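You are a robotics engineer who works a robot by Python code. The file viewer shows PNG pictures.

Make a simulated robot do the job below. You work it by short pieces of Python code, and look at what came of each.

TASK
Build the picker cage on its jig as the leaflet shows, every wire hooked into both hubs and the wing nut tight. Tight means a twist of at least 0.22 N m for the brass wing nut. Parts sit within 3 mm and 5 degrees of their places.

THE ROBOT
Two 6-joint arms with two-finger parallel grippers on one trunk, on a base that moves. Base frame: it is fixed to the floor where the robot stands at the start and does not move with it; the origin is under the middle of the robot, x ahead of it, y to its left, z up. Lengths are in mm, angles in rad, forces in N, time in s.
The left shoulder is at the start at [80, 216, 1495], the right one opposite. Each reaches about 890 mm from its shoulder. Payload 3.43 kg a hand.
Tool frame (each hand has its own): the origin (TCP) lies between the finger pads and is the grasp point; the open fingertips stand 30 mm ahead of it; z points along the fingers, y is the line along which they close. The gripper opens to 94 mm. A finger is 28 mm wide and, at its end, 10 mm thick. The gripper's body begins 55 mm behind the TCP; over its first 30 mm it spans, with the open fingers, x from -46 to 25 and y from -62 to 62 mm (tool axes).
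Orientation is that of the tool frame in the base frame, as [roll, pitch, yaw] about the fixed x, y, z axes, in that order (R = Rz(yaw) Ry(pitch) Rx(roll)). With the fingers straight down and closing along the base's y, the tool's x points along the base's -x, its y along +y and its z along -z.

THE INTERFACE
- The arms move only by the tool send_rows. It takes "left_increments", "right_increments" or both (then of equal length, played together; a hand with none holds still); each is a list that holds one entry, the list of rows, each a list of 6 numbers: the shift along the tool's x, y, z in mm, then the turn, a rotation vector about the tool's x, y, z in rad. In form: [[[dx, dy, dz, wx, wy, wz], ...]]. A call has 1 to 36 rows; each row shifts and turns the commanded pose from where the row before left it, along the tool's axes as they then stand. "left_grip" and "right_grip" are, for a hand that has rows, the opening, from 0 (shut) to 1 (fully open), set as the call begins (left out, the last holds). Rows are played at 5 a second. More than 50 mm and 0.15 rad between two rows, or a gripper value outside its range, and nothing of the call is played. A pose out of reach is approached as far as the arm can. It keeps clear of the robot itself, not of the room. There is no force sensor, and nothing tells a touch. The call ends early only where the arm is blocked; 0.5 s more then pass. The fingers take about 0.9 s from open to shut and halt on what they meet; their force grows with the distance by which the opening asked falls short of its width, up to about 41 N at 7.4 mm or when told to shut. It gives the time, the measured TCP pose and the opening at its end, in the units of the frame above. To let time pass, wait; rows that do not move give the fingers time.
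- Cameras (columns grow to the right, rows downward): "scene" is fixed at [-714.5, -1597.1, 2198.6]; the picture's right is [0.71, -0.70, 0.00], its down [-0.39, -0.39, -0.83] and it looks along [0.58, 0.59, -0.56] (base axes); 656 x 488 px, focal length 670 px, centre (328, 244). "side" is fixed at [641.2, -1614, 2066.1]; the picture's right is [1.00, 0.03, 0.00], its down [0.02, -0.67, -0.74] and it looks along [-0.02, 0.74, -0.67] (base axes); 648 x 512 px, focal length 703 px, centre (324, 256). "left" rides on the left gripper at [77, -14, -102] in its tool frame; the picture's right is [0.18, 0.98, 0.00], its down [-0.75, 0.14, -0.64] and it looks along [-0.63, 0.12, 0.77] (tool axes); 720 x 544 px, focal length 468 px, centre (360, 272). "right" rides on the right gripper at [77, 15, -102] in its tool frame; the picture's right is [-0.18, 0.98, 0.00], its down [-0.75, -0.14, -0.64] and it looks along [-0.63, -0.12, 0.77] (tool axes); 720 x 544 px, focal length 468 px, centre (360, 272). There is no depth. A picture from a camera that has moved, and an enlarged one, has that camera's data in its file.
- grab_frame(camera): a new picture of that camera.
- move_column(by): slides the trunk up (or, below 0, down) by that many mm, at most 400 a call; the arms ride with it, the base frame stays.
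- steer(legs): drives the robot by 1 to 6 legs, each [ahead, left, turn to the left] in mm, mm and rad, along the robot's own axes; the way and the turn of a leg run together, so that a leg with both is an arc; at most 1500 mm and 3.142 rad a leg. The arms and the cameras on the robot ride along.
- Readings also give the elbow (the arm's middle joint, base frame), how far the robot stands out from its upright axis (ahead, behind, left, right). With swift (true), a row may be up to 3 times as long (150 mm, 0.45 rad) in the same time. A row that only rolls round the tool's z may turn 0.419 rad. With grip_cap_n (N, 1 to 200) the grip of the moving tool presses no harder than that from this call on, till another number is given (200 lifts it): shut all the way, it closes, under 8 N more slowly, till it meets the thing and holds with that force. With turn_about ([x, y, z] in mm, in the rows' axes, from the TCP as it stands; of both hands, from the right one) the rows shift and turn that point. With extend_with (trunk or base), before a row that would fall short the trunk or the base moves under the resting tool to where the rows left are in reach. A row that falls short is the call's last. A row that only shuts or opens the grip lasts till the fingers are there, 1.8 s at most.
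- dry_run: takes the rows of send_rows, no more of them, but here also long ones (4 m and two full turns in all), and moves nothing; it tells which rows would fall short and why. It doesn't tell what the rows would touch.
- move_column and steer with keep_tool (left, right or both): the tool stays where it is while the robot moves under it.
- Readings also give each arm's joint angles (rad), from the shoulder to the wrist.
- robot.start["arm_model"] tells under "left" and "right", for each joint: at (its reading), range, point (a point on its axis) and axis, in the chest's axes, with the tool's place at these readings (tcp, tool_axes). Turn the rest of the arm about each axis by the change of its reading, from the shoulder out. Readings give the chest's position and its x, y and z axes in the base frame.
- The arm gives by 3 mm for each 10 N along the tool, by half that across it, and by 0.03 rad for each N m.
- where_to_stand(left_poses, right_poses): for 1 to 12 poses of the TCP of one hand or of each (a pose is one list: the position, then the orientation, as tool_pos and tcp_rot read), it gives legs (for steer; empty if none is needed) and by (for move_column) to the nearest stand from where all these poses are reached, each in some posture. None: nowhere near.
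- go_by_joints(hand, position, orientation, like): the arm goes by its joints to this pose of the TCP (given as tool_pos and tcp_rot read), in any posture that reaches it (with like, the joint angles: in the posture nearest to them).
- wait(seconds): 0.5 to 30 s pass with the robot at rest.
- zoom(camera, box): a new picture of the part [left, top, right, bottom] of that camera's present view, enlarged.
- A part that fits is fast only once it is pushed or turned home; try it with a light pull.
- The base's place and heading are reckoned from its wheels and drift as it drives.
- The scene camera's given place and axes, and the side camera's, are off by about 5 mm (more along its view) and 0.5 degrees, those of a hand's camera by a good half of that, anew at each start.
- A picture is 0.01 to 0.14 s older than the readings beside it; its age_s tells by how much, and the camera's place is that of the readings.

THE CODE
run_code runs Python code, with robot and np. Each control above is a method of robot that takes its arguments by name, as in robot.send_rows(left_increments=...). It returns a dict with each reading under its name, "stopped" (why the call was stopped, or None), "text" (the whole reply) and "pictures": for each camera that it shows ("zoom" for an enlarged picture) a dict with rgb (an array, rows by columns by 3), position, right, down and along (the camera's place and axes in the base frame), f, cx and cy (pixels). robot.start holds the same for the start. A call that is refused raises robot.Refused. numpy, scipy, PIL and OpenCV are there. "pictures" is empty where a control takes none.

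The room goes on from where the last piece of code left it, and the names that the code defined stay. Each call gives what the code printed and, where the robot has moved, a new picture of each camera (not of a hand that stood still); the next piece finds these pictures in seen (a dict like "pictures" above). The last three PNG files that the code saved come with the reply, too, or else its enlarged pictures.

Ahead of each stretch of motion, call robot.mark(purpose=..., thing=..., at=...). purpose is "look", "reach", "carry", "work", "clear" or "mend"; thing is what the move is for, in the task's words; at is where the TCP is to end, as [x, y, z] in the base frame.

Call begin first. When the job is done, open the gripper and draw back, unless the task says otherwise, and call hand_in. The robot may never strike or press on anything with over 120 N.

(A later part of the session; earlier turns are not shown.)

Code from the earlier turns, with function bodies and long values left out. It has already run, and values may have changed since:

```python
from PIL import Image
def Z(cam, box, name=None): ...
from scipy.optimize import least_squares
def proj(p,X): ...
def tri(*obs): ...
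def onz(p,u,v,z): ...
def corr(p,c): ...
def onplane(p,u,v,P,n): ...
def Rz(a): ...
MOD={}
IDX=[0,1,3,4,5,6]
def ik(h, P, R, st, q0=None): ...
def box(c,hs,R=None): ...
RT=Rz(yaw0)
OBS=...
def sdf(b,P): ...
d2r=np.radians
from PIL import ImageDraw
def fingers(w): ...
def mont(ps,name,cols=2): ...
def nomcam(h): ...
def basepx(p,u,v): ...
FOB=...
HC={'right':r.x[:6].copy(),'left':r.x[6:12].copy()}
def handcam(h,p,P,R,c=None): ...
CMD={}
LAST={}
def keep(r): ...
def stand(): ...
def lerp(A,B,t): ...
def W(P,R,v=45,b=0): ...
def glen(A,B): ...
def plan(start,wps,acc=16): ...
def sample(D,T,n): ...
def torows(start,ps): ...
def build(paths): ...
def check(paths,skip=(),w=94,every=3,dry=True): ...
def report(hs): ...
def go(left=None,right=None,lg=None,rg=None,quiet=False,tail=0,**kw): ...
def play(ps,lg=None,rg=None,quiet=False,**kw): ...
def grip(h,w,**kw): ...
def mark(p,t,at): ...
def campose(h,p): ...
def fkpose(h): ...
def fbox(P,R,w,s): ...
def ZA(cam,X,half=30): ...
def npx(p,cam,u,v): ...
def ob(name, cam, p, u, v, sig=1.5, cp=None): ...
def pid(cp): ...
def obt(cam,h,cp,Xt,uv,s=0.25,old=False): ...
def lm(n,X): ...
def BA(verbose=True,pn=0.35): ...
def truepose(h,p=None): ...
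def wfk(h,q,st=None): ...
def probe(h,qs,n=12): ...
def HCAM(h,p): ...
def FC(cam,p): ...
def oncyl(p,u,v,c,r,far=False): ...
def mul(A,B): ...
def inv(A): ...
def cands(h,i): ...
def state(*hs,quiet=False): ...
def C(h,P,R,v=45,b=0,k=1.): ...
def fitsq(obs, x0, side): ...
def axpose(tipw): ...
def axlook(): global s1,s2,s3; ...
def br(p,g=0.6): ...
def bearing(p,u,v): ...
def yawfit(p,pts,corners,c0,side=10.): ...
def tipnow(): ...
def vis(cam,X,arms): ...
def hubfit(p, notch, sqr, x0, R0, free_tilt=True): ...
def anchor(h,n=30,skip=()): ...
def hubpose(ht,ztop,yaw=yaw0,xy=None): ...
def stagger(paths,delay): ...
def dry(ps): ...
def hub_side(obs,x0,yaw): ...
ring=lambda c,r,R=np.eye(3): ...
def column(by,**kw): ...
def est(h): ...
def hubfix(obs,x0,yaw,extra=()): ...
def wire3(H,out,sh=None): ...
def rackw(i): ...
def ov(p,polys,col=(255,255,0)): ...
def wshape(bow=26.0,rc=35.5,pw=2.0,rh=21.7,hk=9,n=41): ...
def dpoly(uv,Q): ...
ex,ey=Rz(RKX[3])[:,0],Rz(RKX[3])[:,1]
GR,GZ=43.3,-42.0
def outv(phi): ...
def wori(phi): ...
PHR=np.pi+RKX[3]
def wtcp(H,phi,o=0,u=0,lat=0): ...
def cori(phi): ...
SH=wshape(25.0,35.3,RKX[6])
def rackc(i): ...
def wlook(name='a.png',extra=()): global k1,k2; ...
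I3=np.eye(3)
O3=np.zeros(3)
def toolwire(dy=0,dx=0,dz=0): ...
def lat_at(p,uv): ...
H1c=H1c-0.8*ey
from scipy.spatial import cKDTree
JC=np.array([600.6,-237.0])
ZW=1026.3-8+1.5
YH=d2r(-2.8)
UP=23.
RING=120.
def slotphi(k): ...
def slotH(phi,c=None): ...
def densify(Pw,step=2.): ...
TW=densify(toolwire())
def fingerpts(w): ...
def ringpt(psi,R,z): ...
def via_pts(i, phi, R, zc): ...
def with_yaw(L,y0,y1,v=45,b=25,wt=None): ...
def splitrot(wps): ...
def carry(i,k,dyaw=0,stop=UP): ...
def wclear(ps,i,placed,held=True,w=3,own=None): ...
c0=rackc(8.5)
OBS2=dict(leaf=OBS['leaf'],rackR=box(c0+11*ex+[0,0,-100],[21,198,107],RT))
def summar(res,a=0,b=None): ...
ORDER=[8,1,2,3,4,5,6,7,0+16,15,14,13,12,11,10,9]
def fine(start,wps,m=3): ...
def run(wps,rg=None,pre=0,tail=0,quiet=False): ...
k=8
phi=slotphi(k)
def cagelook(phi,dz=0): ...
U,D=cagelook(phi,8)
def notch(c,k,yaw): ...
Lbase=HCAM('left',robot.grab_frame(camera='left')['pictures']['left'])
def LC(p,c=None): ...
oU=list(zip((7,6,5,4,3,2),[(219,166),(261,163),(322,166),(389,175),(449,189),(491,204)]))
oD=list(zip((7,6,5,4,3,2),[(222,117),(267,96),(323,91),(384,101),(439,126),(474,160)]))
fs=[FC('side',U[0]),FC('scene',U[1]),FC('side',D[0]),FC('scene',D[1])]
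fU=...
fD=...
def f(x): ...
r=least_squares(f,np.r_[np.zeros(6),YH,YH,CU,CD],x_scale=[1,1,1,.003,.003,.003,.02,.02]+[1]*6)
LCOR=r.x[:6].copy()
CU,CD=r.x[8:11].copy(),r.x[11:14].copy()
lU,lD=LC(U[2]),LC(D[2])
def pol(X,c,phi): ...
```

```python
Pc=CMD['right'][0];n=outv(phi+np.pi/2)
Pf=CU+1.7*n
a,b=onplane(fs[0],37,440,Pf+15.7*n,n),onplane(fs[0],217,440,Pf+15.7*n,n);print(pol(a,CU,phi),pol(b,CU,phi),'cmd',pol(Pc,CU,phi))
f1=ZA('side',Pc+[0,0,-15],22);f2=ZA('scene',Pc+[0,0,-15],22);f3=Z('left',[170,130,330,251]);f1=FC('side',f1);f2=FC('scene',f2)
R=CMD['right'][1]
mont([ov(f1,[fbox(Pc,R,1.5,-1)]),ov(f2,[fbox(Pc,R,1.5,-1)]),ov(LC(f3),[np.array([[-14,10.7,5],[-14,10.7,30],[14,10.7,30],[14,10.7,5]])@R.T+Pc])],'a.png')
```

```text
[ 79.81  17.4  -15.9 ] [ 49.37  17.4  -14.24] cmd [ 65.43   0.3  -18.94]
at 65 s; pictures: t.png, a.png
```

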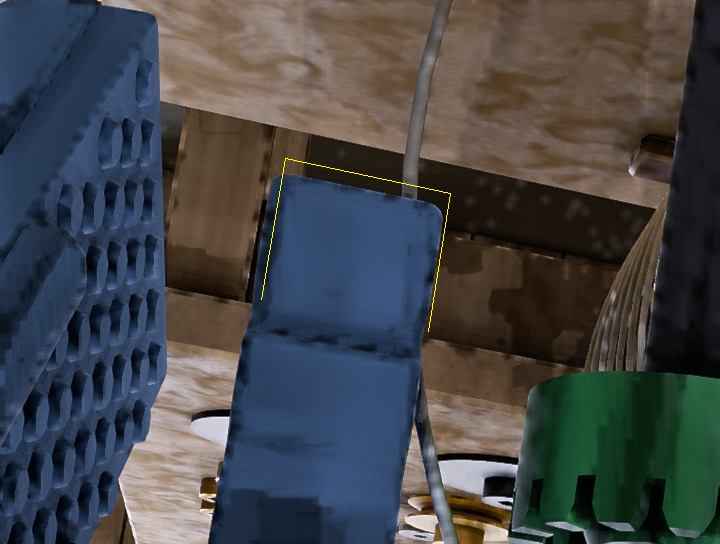

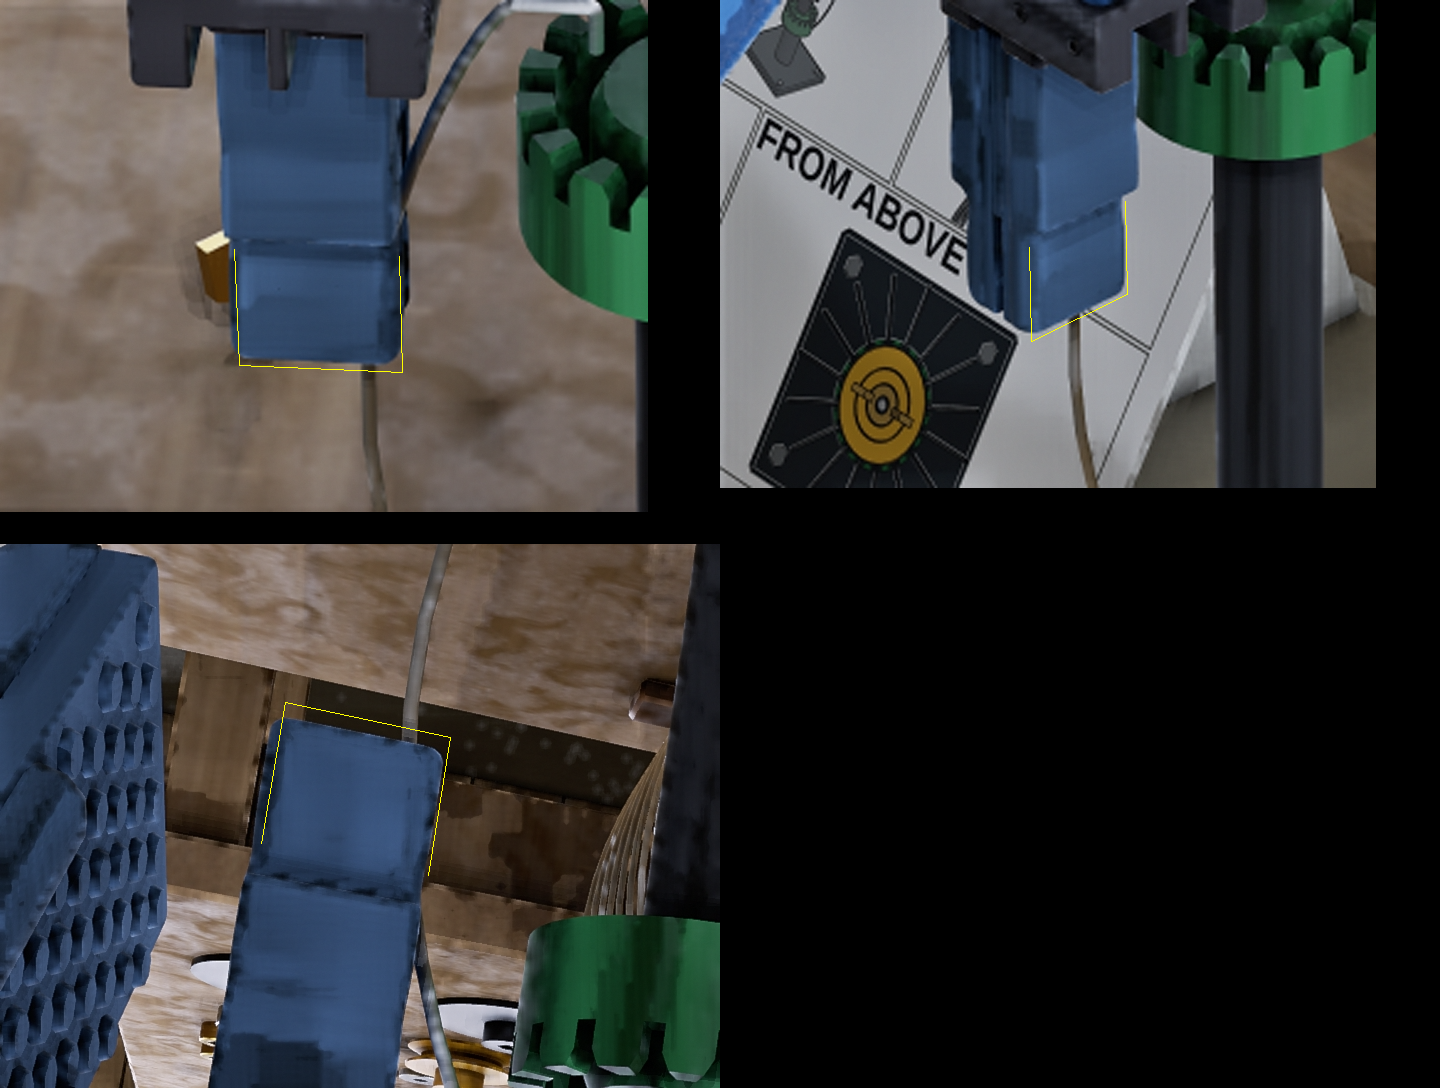

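```python
P,R=CMD['right'];P=P+3.2*outv(phi)-1.7*outv(phi+np.pi/2)
run([W(P+[0,0,-2],R,2.5,1),W(P+[0,0,-23.0],R,4.5)]);state('right')
U,D=cagelook(phi,0);mont(U[:2]+D[:2],'a.png');mont([U[2],D[2],Z('right',[270,90,450,226])],'b.png')
```

```text
right cmd [ 532.6 -232.   977.8] meas-cmd [-1.3  0.9  1.2] fk-cmd [-0.9  0.8  2.6] rot [ 0.004  0.005 -0.001] w 1.5 q [-0.286, -0.335, 0.0, 2.129, 0.002, -1.796, 0.335] cz 1505.3 t 67.2
right true [ 531.78 -230.01  980.48] true-cmd [-0.79  1.96  2.68] [ 0.003  0.006 -0.001]
at 67 s; pictures: scene, right, side, a.png, b.png
```

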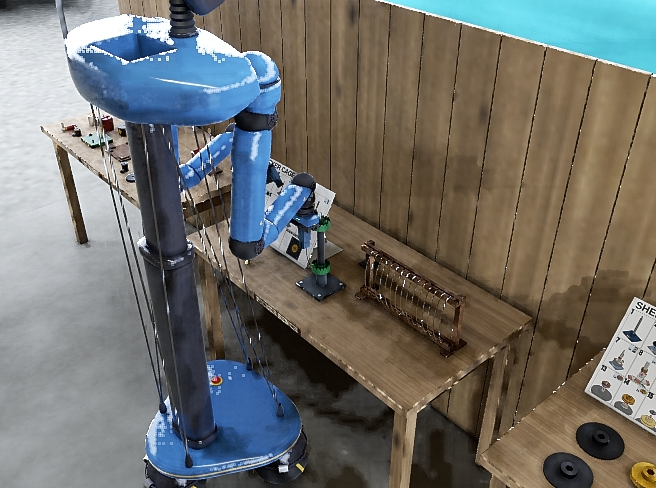

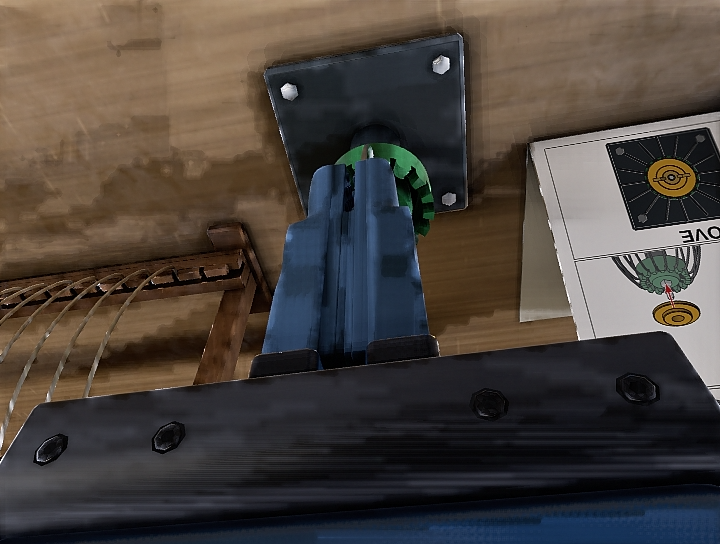

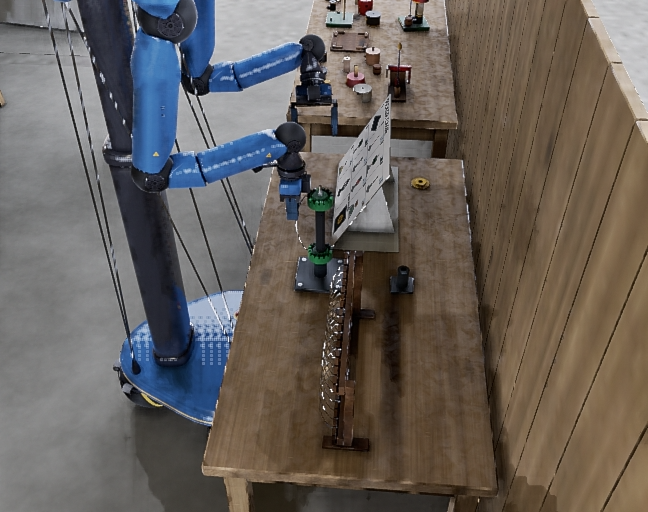

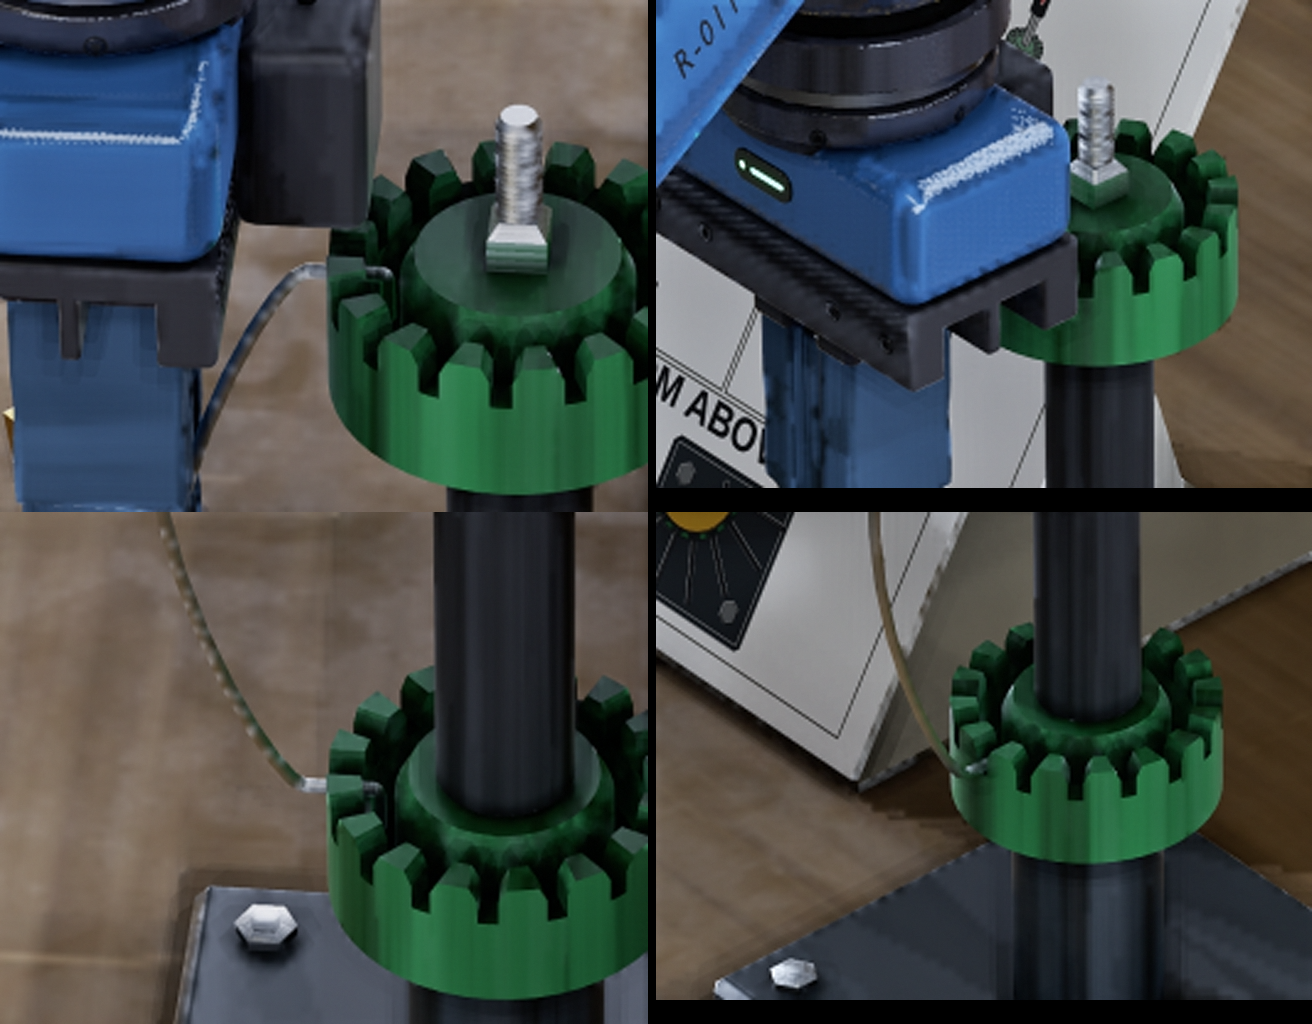

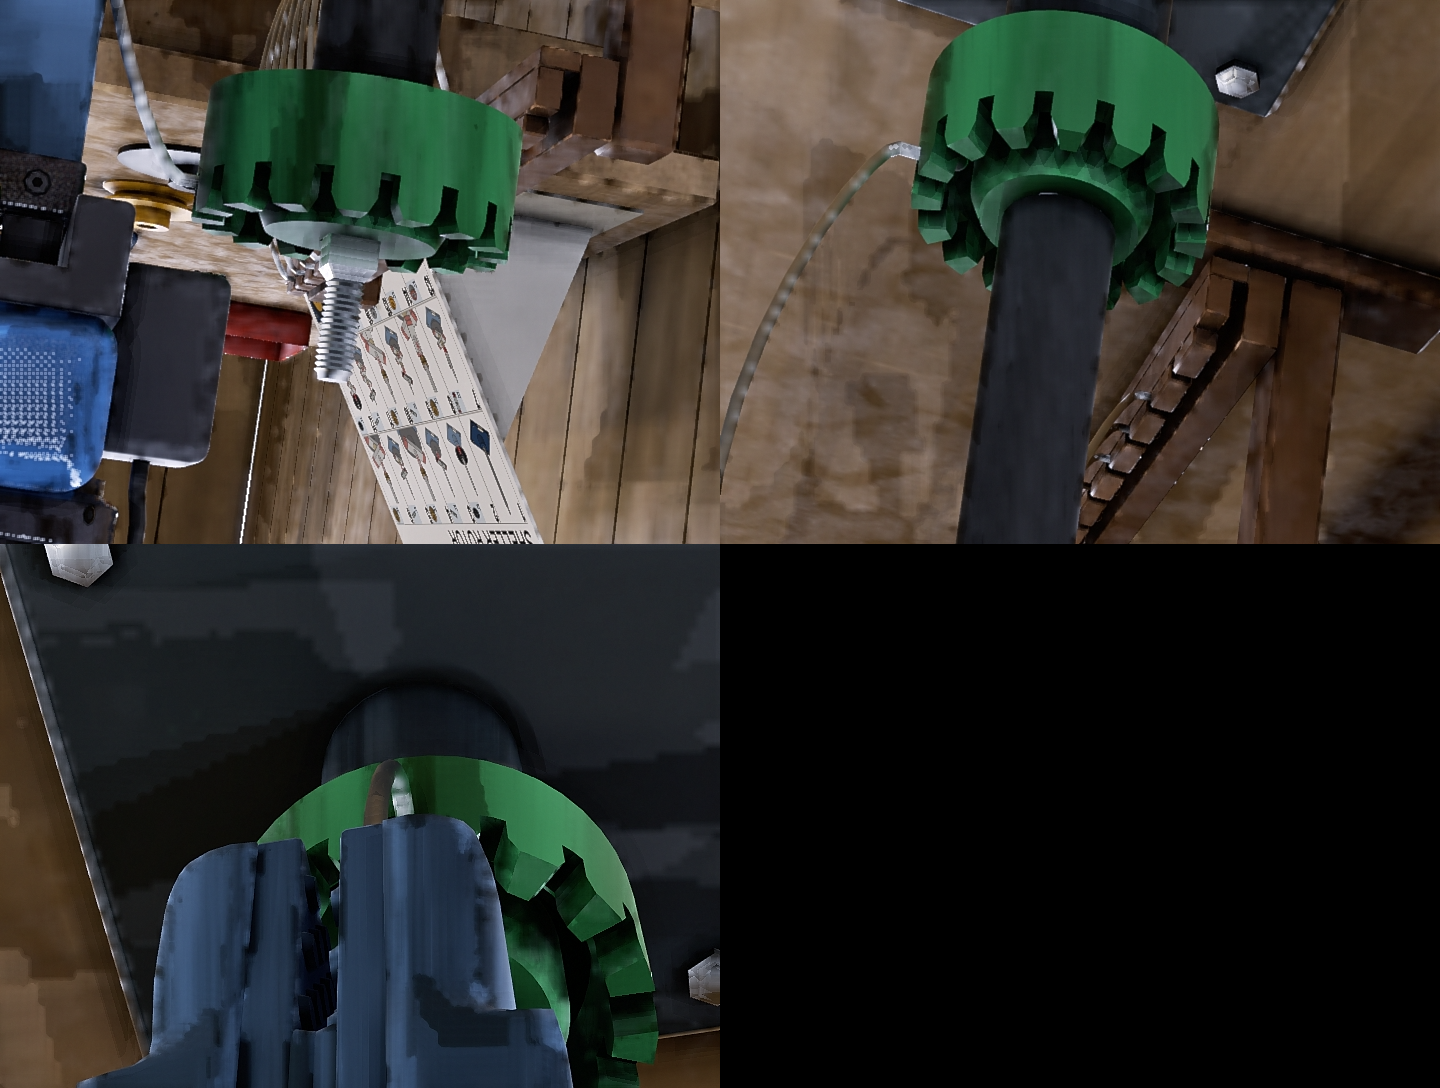

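```python
kk=Z('right',[270,90,450,226]);REF1=kk
extra=[(1,-1,1.5,basepx(kk,303,294)),(1,1,1.5,basepx(kk,341,286)),(1,-1,8.9,basepx(kk,255,302)),(1,1,8.9,basepx(kk,390,277))]
def f(x,h='right'):
    q=corr(nomcam(h),x[:6]);r=[(proj(q,[sx*13.97,sy*(w_/2+x[6]),29.95])-uv)/0.5 for sx,sy,w_,uv in [(a,b,93.9,c) for a,b,c in FOB[h]]+(extra if h=='right' else [])]
    return np.concatenate(r+[x[:3]/2.5,(x[3:6]-HC[h][3:])/0.002]+([[(x[6]-PO)/0.05]] if h=='left' else []))
r=least_squares(f,np.r_[HC['right'],1.],x_scale=[1,1,1,.002,.002,.002,1]);print(r.x,np.round(r.fun,1));PO=r.x[6];HCold={h:HC[h].copy() for h in HC};HC['right']=r.x[:6].copy()
r=least_squares(lambda x:f(x,'left'),np.r_[HC['left'],1.],x_scale=[1,1,1,.002,.002,.002,1]);print(r.x,np.round(r.fun,1));HC['left']=r.x[:6].copy()
from scipy import ndimage as ndi
def green(rgb):
    a=ndi.gaussian_filter(rgb.astype(float),(0.8,0.8,0));return (a[...,1]-np.maximum(a[...,0],a[...,2]))/(a.sum(2)/3+25)
def hub_in_tool(p,zb,x0):
    q=handcam('right',p,O3,I3);g_=green(p['rgb'])>0.13;g_=ndi.binary_opening(g_,np.ones((3,3)))
    C0=proj(q,np.array(ring([x0[0],x0[1],zb],32)));u0,u1=C0[:,0].min(),C0[:,0].max();pts=[]
    for u in range(int(u0+0.13*(u1-u0)),int(u1-0.13*(u1-u0)),3):
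        vs=np.nonzero(g_[:,u])[0]
        if len(vs): pts.append(onz(q,u+.5,vs[0],zb)[:2])
    pts=np.array(pts);r=least_squares(lambda c:np.linalg.norm(pts-c,axis=1)-31.8,x0,loss='cauchy',f_scale=0.25)
    return r.x,float(np.mean(np.abs(r.fun)<0.4))
SH=np.array([[21.9,-9],[21.9,0]]+[[36.2+25.2*(1-abs(2*a-1)**2.15),-176*a] for a in np.linspace(0,1,41)]+[[21.9,-176],[21.9,-185]]);SH[:,0]-=0.2
def tw(gr,y,gz=39.7,rng=None):
    # wire in the tool frame: hook gr behind the TCP, lower end y off the pads' plane
    x=SH[:,0]-21.7-gr;return np.c_[x,y*(61.2-SH[:,0])/25.2,-SH[:,1]-gz]
def wire_in_tool(p,gr0=45.,show=False):
    q=handcam('right',p,O3,I3);im=ndi.gaussian_filter(p['rgb'].astype(float),(0.9,0.9,0));ch=np.dstack([np.log(im+12),4*green(p['rgb'])[...,None]])
    gy,gx=np.gradient(ch,axis=(0,1));best=(-1,);L0=densify(tw(gr0,0)[30:-1],0.4);wgt=(61.2-(L0[:,0]+21.7+gr0))/25.2
    for gr in np.arange(gr0-4,gr0+4.01,0.2):
        for y in np.arange(-3,3.01,0.15):
            L=L0+np.c_[np.full(len(L0),gr0-gr),y*wgt,np.zeros(len(L0))];uv=proj(q,L);rad=1.5*q['f']/((L-q['position'])@q['along'])
            t=np.gradient(uv,axis=0);t/=np.linalg.norm(t,axis=1,keepdims=True);nn=np.c_[-t[:,1],t[:,0]];s=0;c=0
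            ia=np.argmin(uv[:,1])
            for sg in(1,-1):
                e=uv+sg*rad[:,None]*nn;ok=(e[:,1]<287-(e[:,0]-340)*0.17-6)&(e[:,1]>0)
                if sg==1: ok&=np.abs(uv[:,1]-uv[ia,1])>22
                ii=(e[ok,1]-.5).round().astype(int);jj=(e[ok,0]-.5).round().astype(int);wv=np.linalg.norm(np.gradient(e,axis=0),axis=1)[ok]
                gm=np.linalg.norm(gx[ii,jj]*nn[ok,:1]+gy[ii,jj]*nn[ok,1:],axis=1);s+=(np.sqrt(gm)*wv).sum();c+=wv.sum()
            sc=s/(c+25)
            if sc>best[0]: best=(sc,gr,y)
    return best[1],best[2],best[0]
hc=hub_in_tool(kk,155.8,[-69,0]);wi=wire_in_tool(kk,47);print(hc,wi)
q=handcam('right',kk,O3,I3);mont([ov(q,[ring([*hc[0],155.8],32),tw(wi[0],wi[1])[25:]])],'a.png',1)
```

```text
[ 0.455  0.018  3.199 -0.001 -0.002 -0.002  0.809] [ 0.1  0.5  1.7  0.6 -0.4 -0.6 -0.3  3.3 -0.9 -1.2  0.5 -0.7 -0.9 -1.1  0.4 -0.4  0.2  0.   1.3 -0.7 -0.5  0.2]
[-0.922  0.081  3.386 -0.     0.003  0.001  0.832] [ 0.5 -1.2  0.1  1.7  0.6 -0.6 -1.4  0.3 -0.4  0.   1.4  0.3 -0.2  0.1  0.5]
(array([-70.409,  -1.345]), 0.97) (np.float64(48.40000000000008), np.float64(-0.3000000000000016), np.float64(0.5471178460924359))
at 67 s; pictures: t.png, a.png
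```

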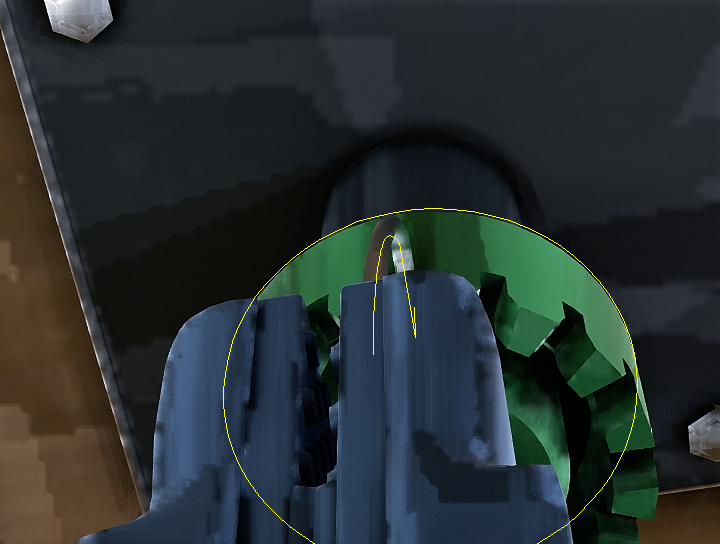

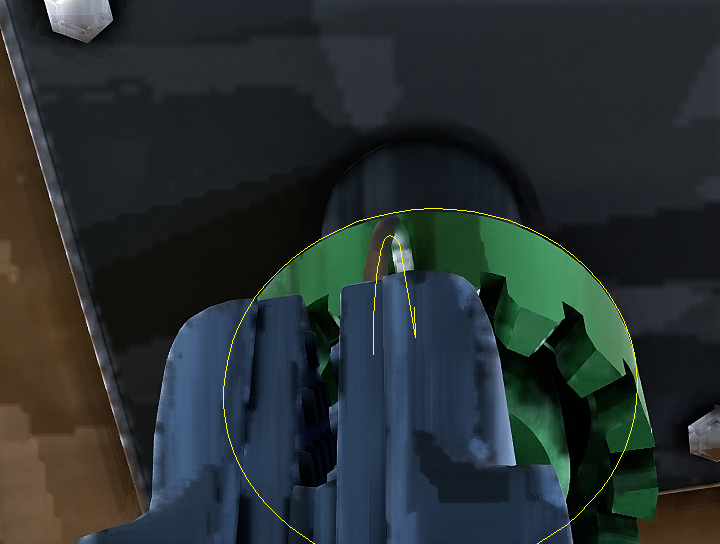

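```python
H1c=H1c+3.2*ex+0.15*ey;GR=45.0;JC=np.array([601.5,-236.3]);YH=d2r(-3.2);TW=densify(toolwire());OPEN=9
def back(k,i,dyaw=0):
    phi=slotphi(k);P,R=CMD['right'] if back.real else (wtcp(slotH(phi),phi),cori(phi+dyaw));zc=ZW+GZ+14;pd=np.degrees(phi);Rr=106
    L=[ringpt(phi,Rr,zc)]
    ent=268 if pd>268 else (pd if pd>=225 else 225)
    n=int(np.ceil(abs(pd-ent)/15))
    for t in np.linspace(0,1,n+1)[1:]: L.append(ringpt(d2r(pd+(ent-pd)*t),Rr+6*t,zc))
    S2=wtcp(rackc(i),PHR,36,16)
    if i>5: L.append(np.array([S2[0]*0.5+0.5*min(S2[0],L[-1][0]),-400+0.3*(S2[1]+400),0.5*(S2[2]+zc)+12]))
    else: L.append((L[-1]+S2)/2+[-8,0,8])
    L.append(S2);m=with_yaw(np.array(L),phi+dyaw,PHR)
    m[0]=W(m[0][0],m[0][1],14,12);m[-1]=W(m[-1][0],m[-1][1],45,14)
    return m+[W(wtcp(rackc(i),PHR,12,3),cori(PHR),12,4),W(wtcp(rackc(i),PHR),cori(PHR),6)]
back.real=False
DY={1:d2r(-2.5)}
for idx,k in enumerate(ORDER[:-1]):
    i=idx+2;phi=slotphi(k);st_=(wtcp(slotH(phi),phi),cori(phi));ps,n=fine(st_,back(k,i));res=wclear(ps,i-1,ORDER[:idx+1],False,OPEN)
    q=None;mg=9;q2m=[]
    for P,R in ps[::3]+[ps[-1]]:
        q,e,m_,_=ik('right',P,R,stand(),q);mg=min(mg,m_-e);q2m.append((q[1]+(0.2 if q[0]>0.75 else 0.2+0.5*(0.75-q[0]))))
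    print(i,k,'rows',n,summar(res,10,-16),'mg %.2f body %.2f q4 %.2f'%(mg,min(q2m),q[3]))
back.real=True
for dy_ in(0,2,2.5,3,4):
    phi=slotphi(1);print(dy_,[np.round(ik('right',wtcp(slotH(phi),phi+d2r(dy_),o,0),cori(phi+d2r(dy_)),stand())[0][6],3) for o in(0,55)])
```

```text
2 8 rows 13 {'fing': (31, 10), 'hub': (54, 14), 'rackR': (75, 22), 'leaf': (227, 10)} mg 0.20 body 0.14 q4 1.67
3 1 rows 27 {'fing': (31, 39), 'hub': (51, 29), 'rackR': (66, 64), 'leaf': (49, 11)} mg -3.67 body 0.13 q4 1.64
4 2 rows 24 {'fing': (30, 32), 'hub': (51, 25), 'rackR': (67, 55), 'leaf': (52, 10)} mg -3.74 body 0.12 q4 1.62
5 3 rows 21 {'fing': (29, 25), 'hub': (51, 21), 'rackR': (68, 46), 'leaf': (83, 10)} mg -3.80 body 0.11 q4 1.58
6 4 rows 19 {'fing': (29, 20), 'hub': (51, 19), 'rackR': (66, 40), 'leaf': (121, 10)} mg -3.85 body 0.10 q4 1.55
7 5 rows 18 {'fing': (28, 17), 'hub': (51, 17), 'rackR': (65, 37), 'leaf': (153, 10)} mg -3.91 body 0.10 q4 1.51
8 6 rows 17 {'fing': (28, 14), 'hub': (52, 16), 'rackR': (66, 34), 'leaf': (185, 10)} mg 0.17 body 0.10 q4 1.46
9 7 rows 17 {'fing': (29, 12), 'hub': (52, 15), 'rackR': (63, 34), 'leaf': (207, 10)} mg 0.19 body 0.09 q4 1.41
10 16 rows 30 {'fing': (30, 73), 'hub': (59, 24), 'rackR': (18, 26), 'leaf': (109, 10)} mg -2.56 body 0.20 q4 1.35
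11 15 rows 27 {'fing': (31, 64), 'hub': (59, 18), 'rackR': (19, 18), 'leaf': (151, 10)} mg -2.52 body 0.20 q4 1.28
12 14 rows 24 {'fing': (32, 10), 'hub': (60, 10), 'rackR': (22, 11), 'leaf': (186, 10)} mg -2.49 body 0.20 q4 1.21
13 13 rows 21 {'fing': (34, 10), 'hub': (61, 10), 'rackR': (27, 10), 'leaf': (217, 10)} mg -2.45 body 0.20 q4 1.13
14 12 rows 19 {'fing': (36, 40), 'hub': (74, 10), 'rackR': (51, 35), 'leaf': (243, 10)} mg 0.15 body 0.19 q4 1.03
15 11 rows 16 {'fing': (50, 10), 'hub': (77, 10), 'rackR': (55, 31), 'leaf': (262, 10)} mg 0.16 body 0.15 q4 0.92
16 10 rows 18 {'fing': (41, 10), 'hub': (68, 10), 'rackR': (58, 37), 'leaf': (256, 10)} mg 0.18 body 0.07 q4 0.78
0 [np.float64(-3.25), np.float64(-3.236)]
2 [np.float64(-3.28), np.float64(-3.262)]
2.5 [np.float64(-3.288), np.float64(-3.269)]
3 [np.float64(-3.296), np.float64(-3.276)]
4 [np.float64(-3.311), np.float64(-3.289)]
at 67 s; pictures: none, as the robot has not moved
```

```python
_ik=ik
def ik(h,P,R,st,q0=None):
    q,e,mg,pts=_ik(h,P,R,st,q0)
    if q0 is None:
        q[6]=(q[6]+np.pi)%(2*np.pi)-np.pi;m=MOD[h];mg=float(np.min(np.minimum(q-m['rg'][:,0],m['rg'][:,1]-q)[IDX]))
    return q,e,mg,pts
def seen_wire(p,gr0=45.):
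    q=handcam('right',p,O3,I3);im=ndi.gaussian_filter(p['rgb'].astype(float),(0.9,0.9,0));ch=np.log(im+12);gy,gx=np.gradient(ch,axis=(0,1));L0=densify(tw(gr0,0)[22:-2],0.5);sc=[]
    ys=np.arange(-4,4.01,0.1)
    for y in ys:
        L=L0+[0,y,0];uv=proj(q,L);rad=1.5*q['f']/((L-q['position'])@q['along']);ia=np.argmin(uv[:,1]);s=[]
        for sg in(1,-1):
            e=uv[:ia]+sg*rad[:ia,None]*[1,0];ok=(e[:,1]>uv[ia,1]+35)&(e[:,1]<460)&((e[:,0]<378)|(e[:,1]<265))
            ii=(e[ok,1]-.5).round().astype(int);jj=(e[ok,0]-.5).round().astype(int);s.append(np.sqrt(np.linalg.norm(gx[ii,jj],axis=1)).sum()/(ok.sum()+8))
        sc.append(s[0]+s[1])
    i=int(np.argmax(sc));return float(ys[i]),float(sc[i]/np.median(sc))
def leave(k,i,dyaw=0):
    mark('reach','wire %d'%i,wtcp(rackc(i),PHR))
    run(back(k,i,dyaw),rg=OPEN,pre=3,quiet=True)
    p=Z('right',[270,90,450,226]);y,s=seen_wire(p);print('wire',i,'lateral',round(y,2),'score',round(s,2),'w',LAST['right_grip_width'])
    return p,y,s
P,R=CMD['right'];run([W(P+[0,0,-1.2],R,2)])
p,y,s=leave(8,2)
q=handcam('right',p,O3,I3);U,D=cagelook(slotphi(8),0);mont([ov(q,[tw(45,0)[20:]+[0,y,0]]),U[2],D[2],U[0]],'a.png')
```

```text
right cmd [ 532.6 -232.   976.6] meas-cmd [0.1 1.5 3.1] fk-cmd [0.1 0.5 3.6] rot [ 0.004  0.005 -0.001] w 1.5 q [-0.283, -0.332, 0.0, 2.126, 0.002, -1.796, 0.333] cz 1505.4 t 67.6
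wire 2 lateral 0.2 score 2.11 w 8.5
at 72 s; pictures: scene, right, side, t.png, a.png
```

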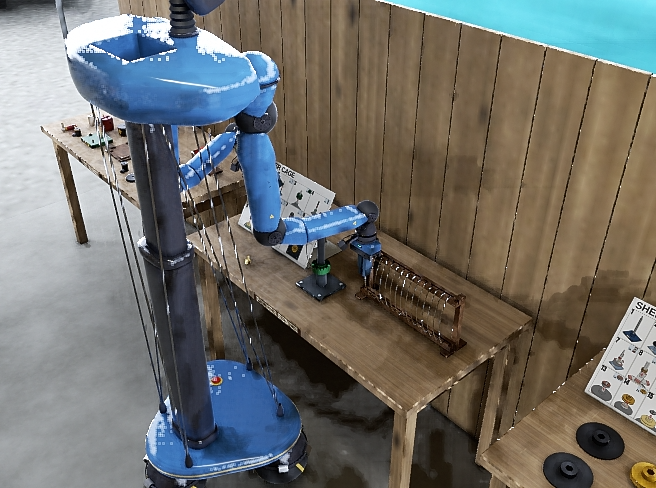

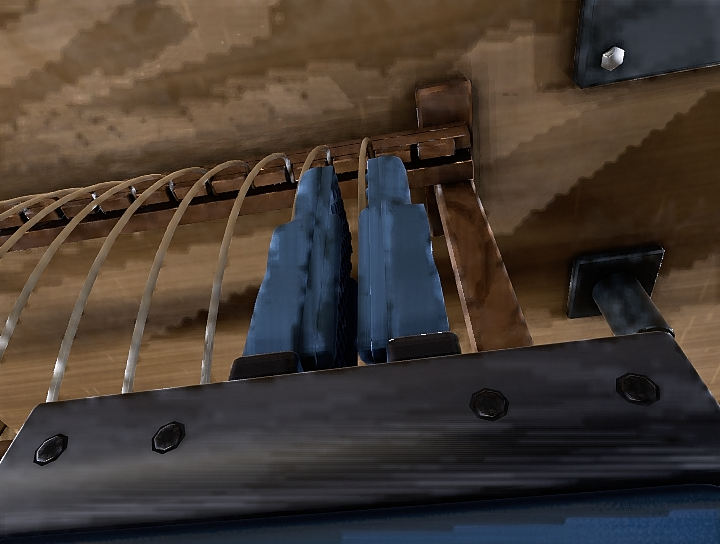

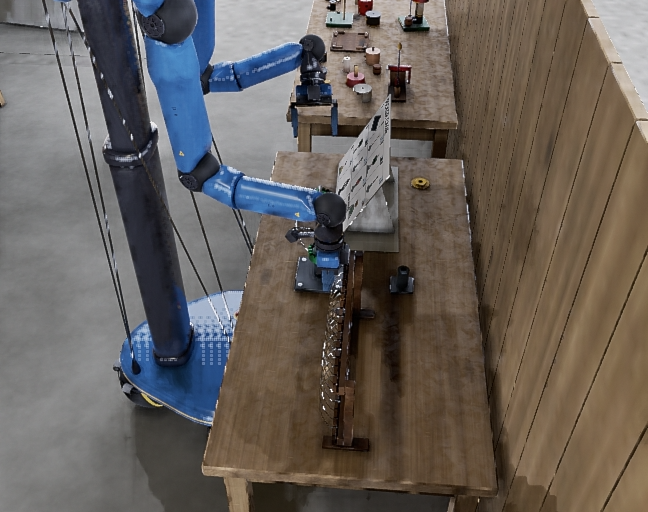

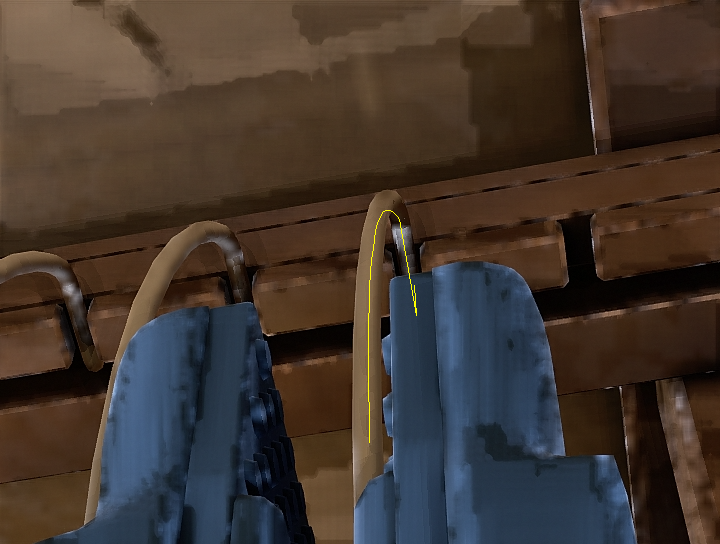

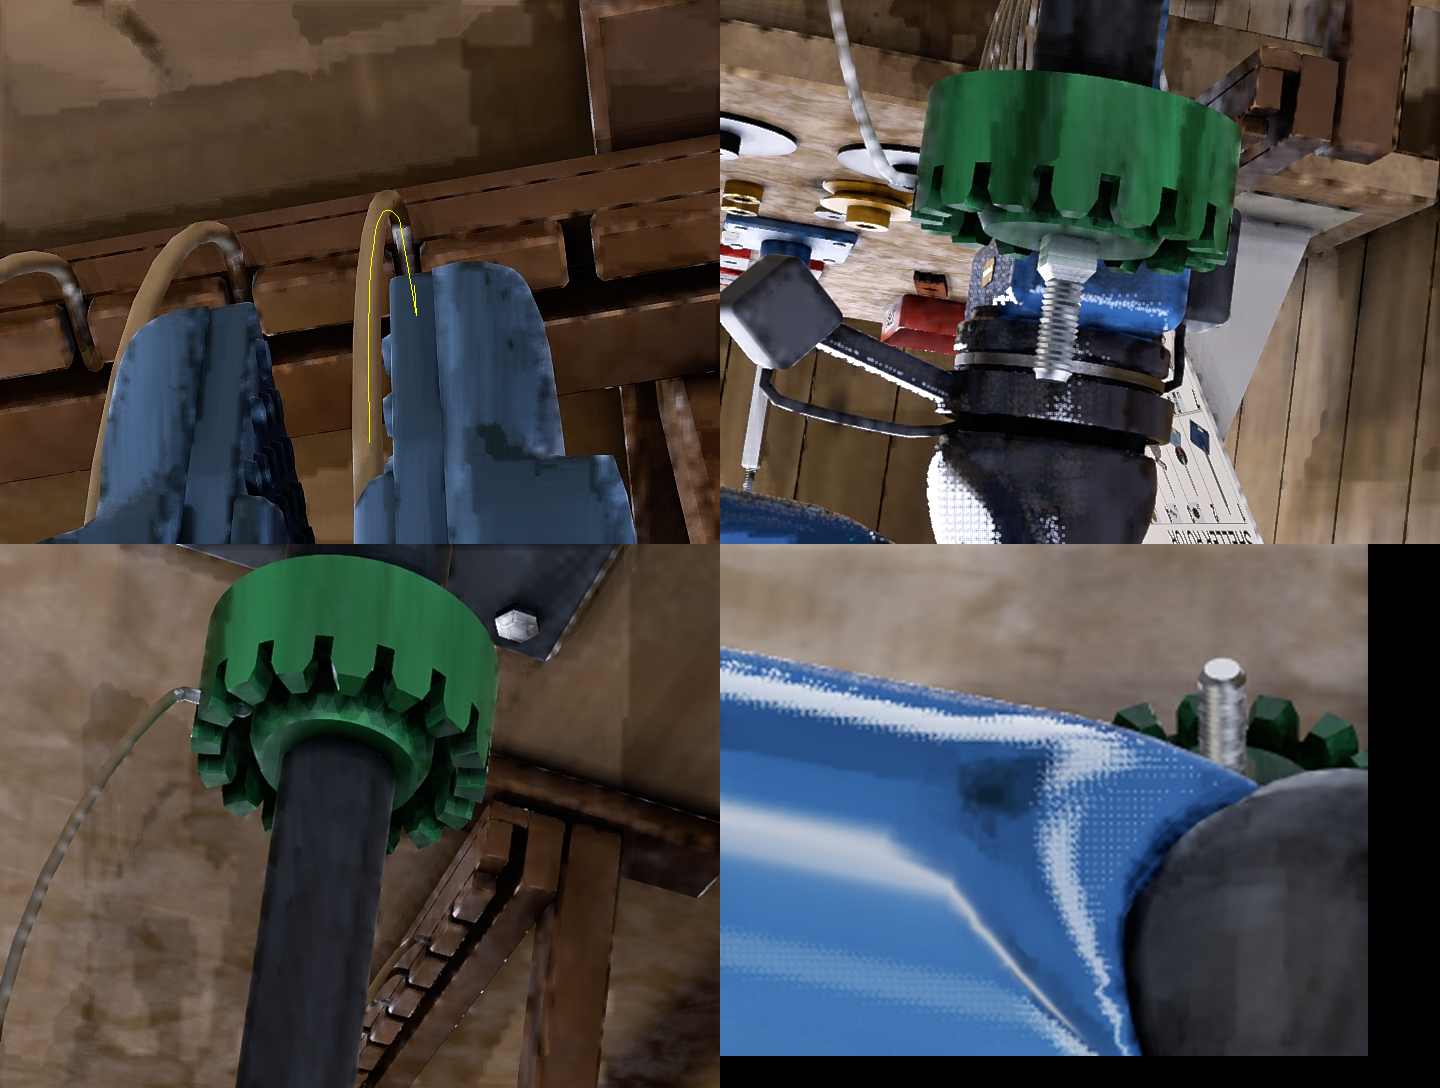

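```python
def ov(p,polys,col=(255,255,0)):
    im=Image.fromarray(p['rgb']).copy();d=ImageDraw.Draw(im)
    for L in polys: d.line([tuple(x) for x in proj(p,np.array(L,float))-0.5],fill=col,width=1)
    return np.array(im)
def carry(i,k,dyaw=0,lat=0):
    phi=slotphi(k);H=slotH(phi);zc=ZW+GZ+UP+3;ex2=d2r(1.8) if dyaw else 0
    w=[W(wtcp(rackc(i),PHR,0,16,lat),cori(PHR),9),W(wtcp(rackc(i),PHR,0,28,lat),cori(PHR),7,5)]
    L=via_pts(i,phi,RING if not(285<np.degrees(phi)) else 114,zc)
    if len(L)==2: L=np.array([L[0],(L[0]+L[1])/2,L[1]])
    m=with_yaw(L,PHR,phi+dyaw+ex2);m[0]=W(m[0][0],m[0][1],20,18);w+=m
    return w+[W(wtcp(H,phi+dyaw,0,UP),cori(phi+dyaw),18)]
def fetch(i,k,y,dyaw=0):
    phi=slotphi(k);mark('carry','wire %d'%i,wtcp(slotH(phi),phi))
    G=(wtcp(rackc(i),PHR,0,0,y if abs(y)>0.45 else 0),cori(PHR));old=CMD['right'];CMD['right']=G
    ps,n=build({'right':carry(i,k,dyaw,y if abs(y)>0.45 else 0)});CMD['right']=old;ps={'right':[G]*3+ps['right']}
    t=dry(ps);assert 'every row' in t,t
    play(ps,rg=0,quiet=True);return measure(i,k)
def measure(i,k):
    p=Z('right',[270,90,450,226]);hc,fr=hub_in_tool(p,155.8+UP,[-67,0]);gr,y,s=wire_in_tool(p,45)
    dr=(hc[0]+gr)+22.0;dl=hc[1]-y+0.8
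    print('wire',i,'slot',k,'w',LAST['right_grip_width'],'hub',np.round(hc,2),round(fr,2),'wire',round(gr,1),round(y,2),round(s,2),'-> move out %.2f, tool y %.2f'%(dr,dl),'q7',LAST['right_joint angles'][6])
    q=handcam('right',p,O3,I3);return dr,dl,ov(q,[ring([*hc,155.8+UP],32),tw(gr,y)[25:]]),(hc,fr,gr,y,s)
dr,dl,im,_=fetch(2,1,y,d2r(2.6));state('right')
phi=slotphi(1);U,D=cagelook(phi,8);mont([im,U[2],D[2],U[0],D[0],U[1]],'a.png',3)
```

```text
wire 2 slot 1 w 4.6 hub [-65.84  -0.21] 1.0 wire 44.2 0.3 0.75 -> move out 0.36, tool y 0.29 q7 2.993
right true [ 663.36 -214.77 1003.42] true-cmd [-0.38 -2.43  2.62] [0.005 0.002 0.001]
at 79 s; pictures: scene, right, side
```

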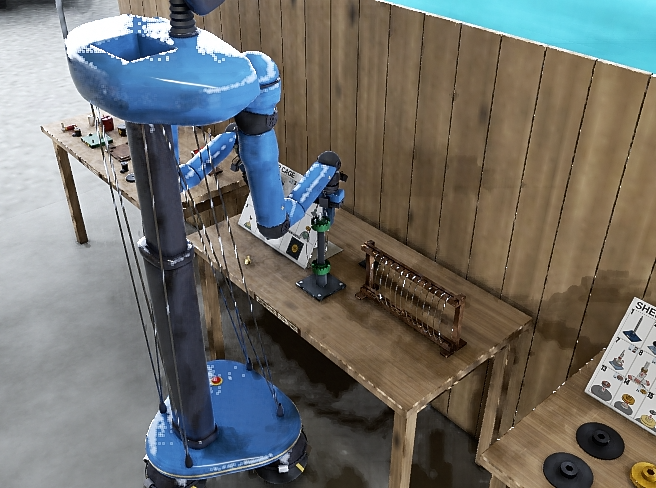

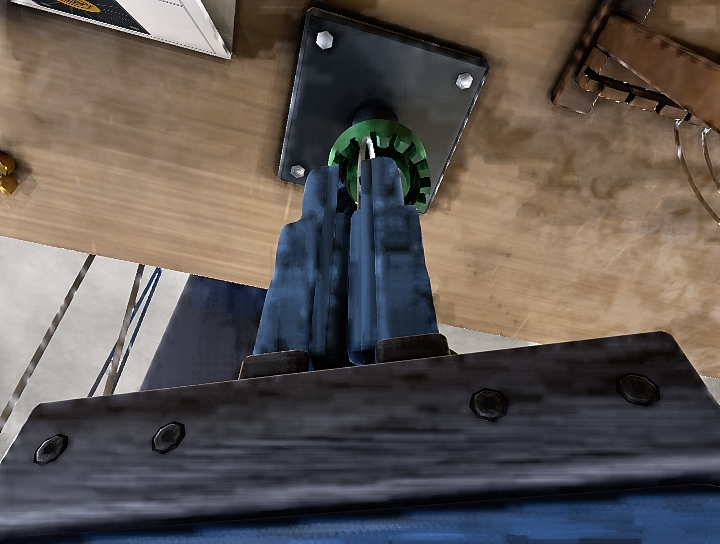

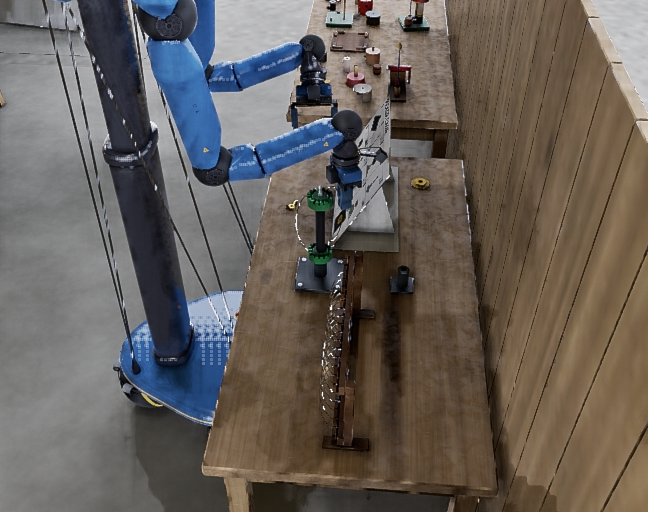

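```python
mont([im,U[2],D[2],U[0]],'a.png');mont([D[0],D[1],U[1],Z('left',[330,100,570,281])],'b.png')
```

```text
at 79 s; pictures: a.png, b.png
```

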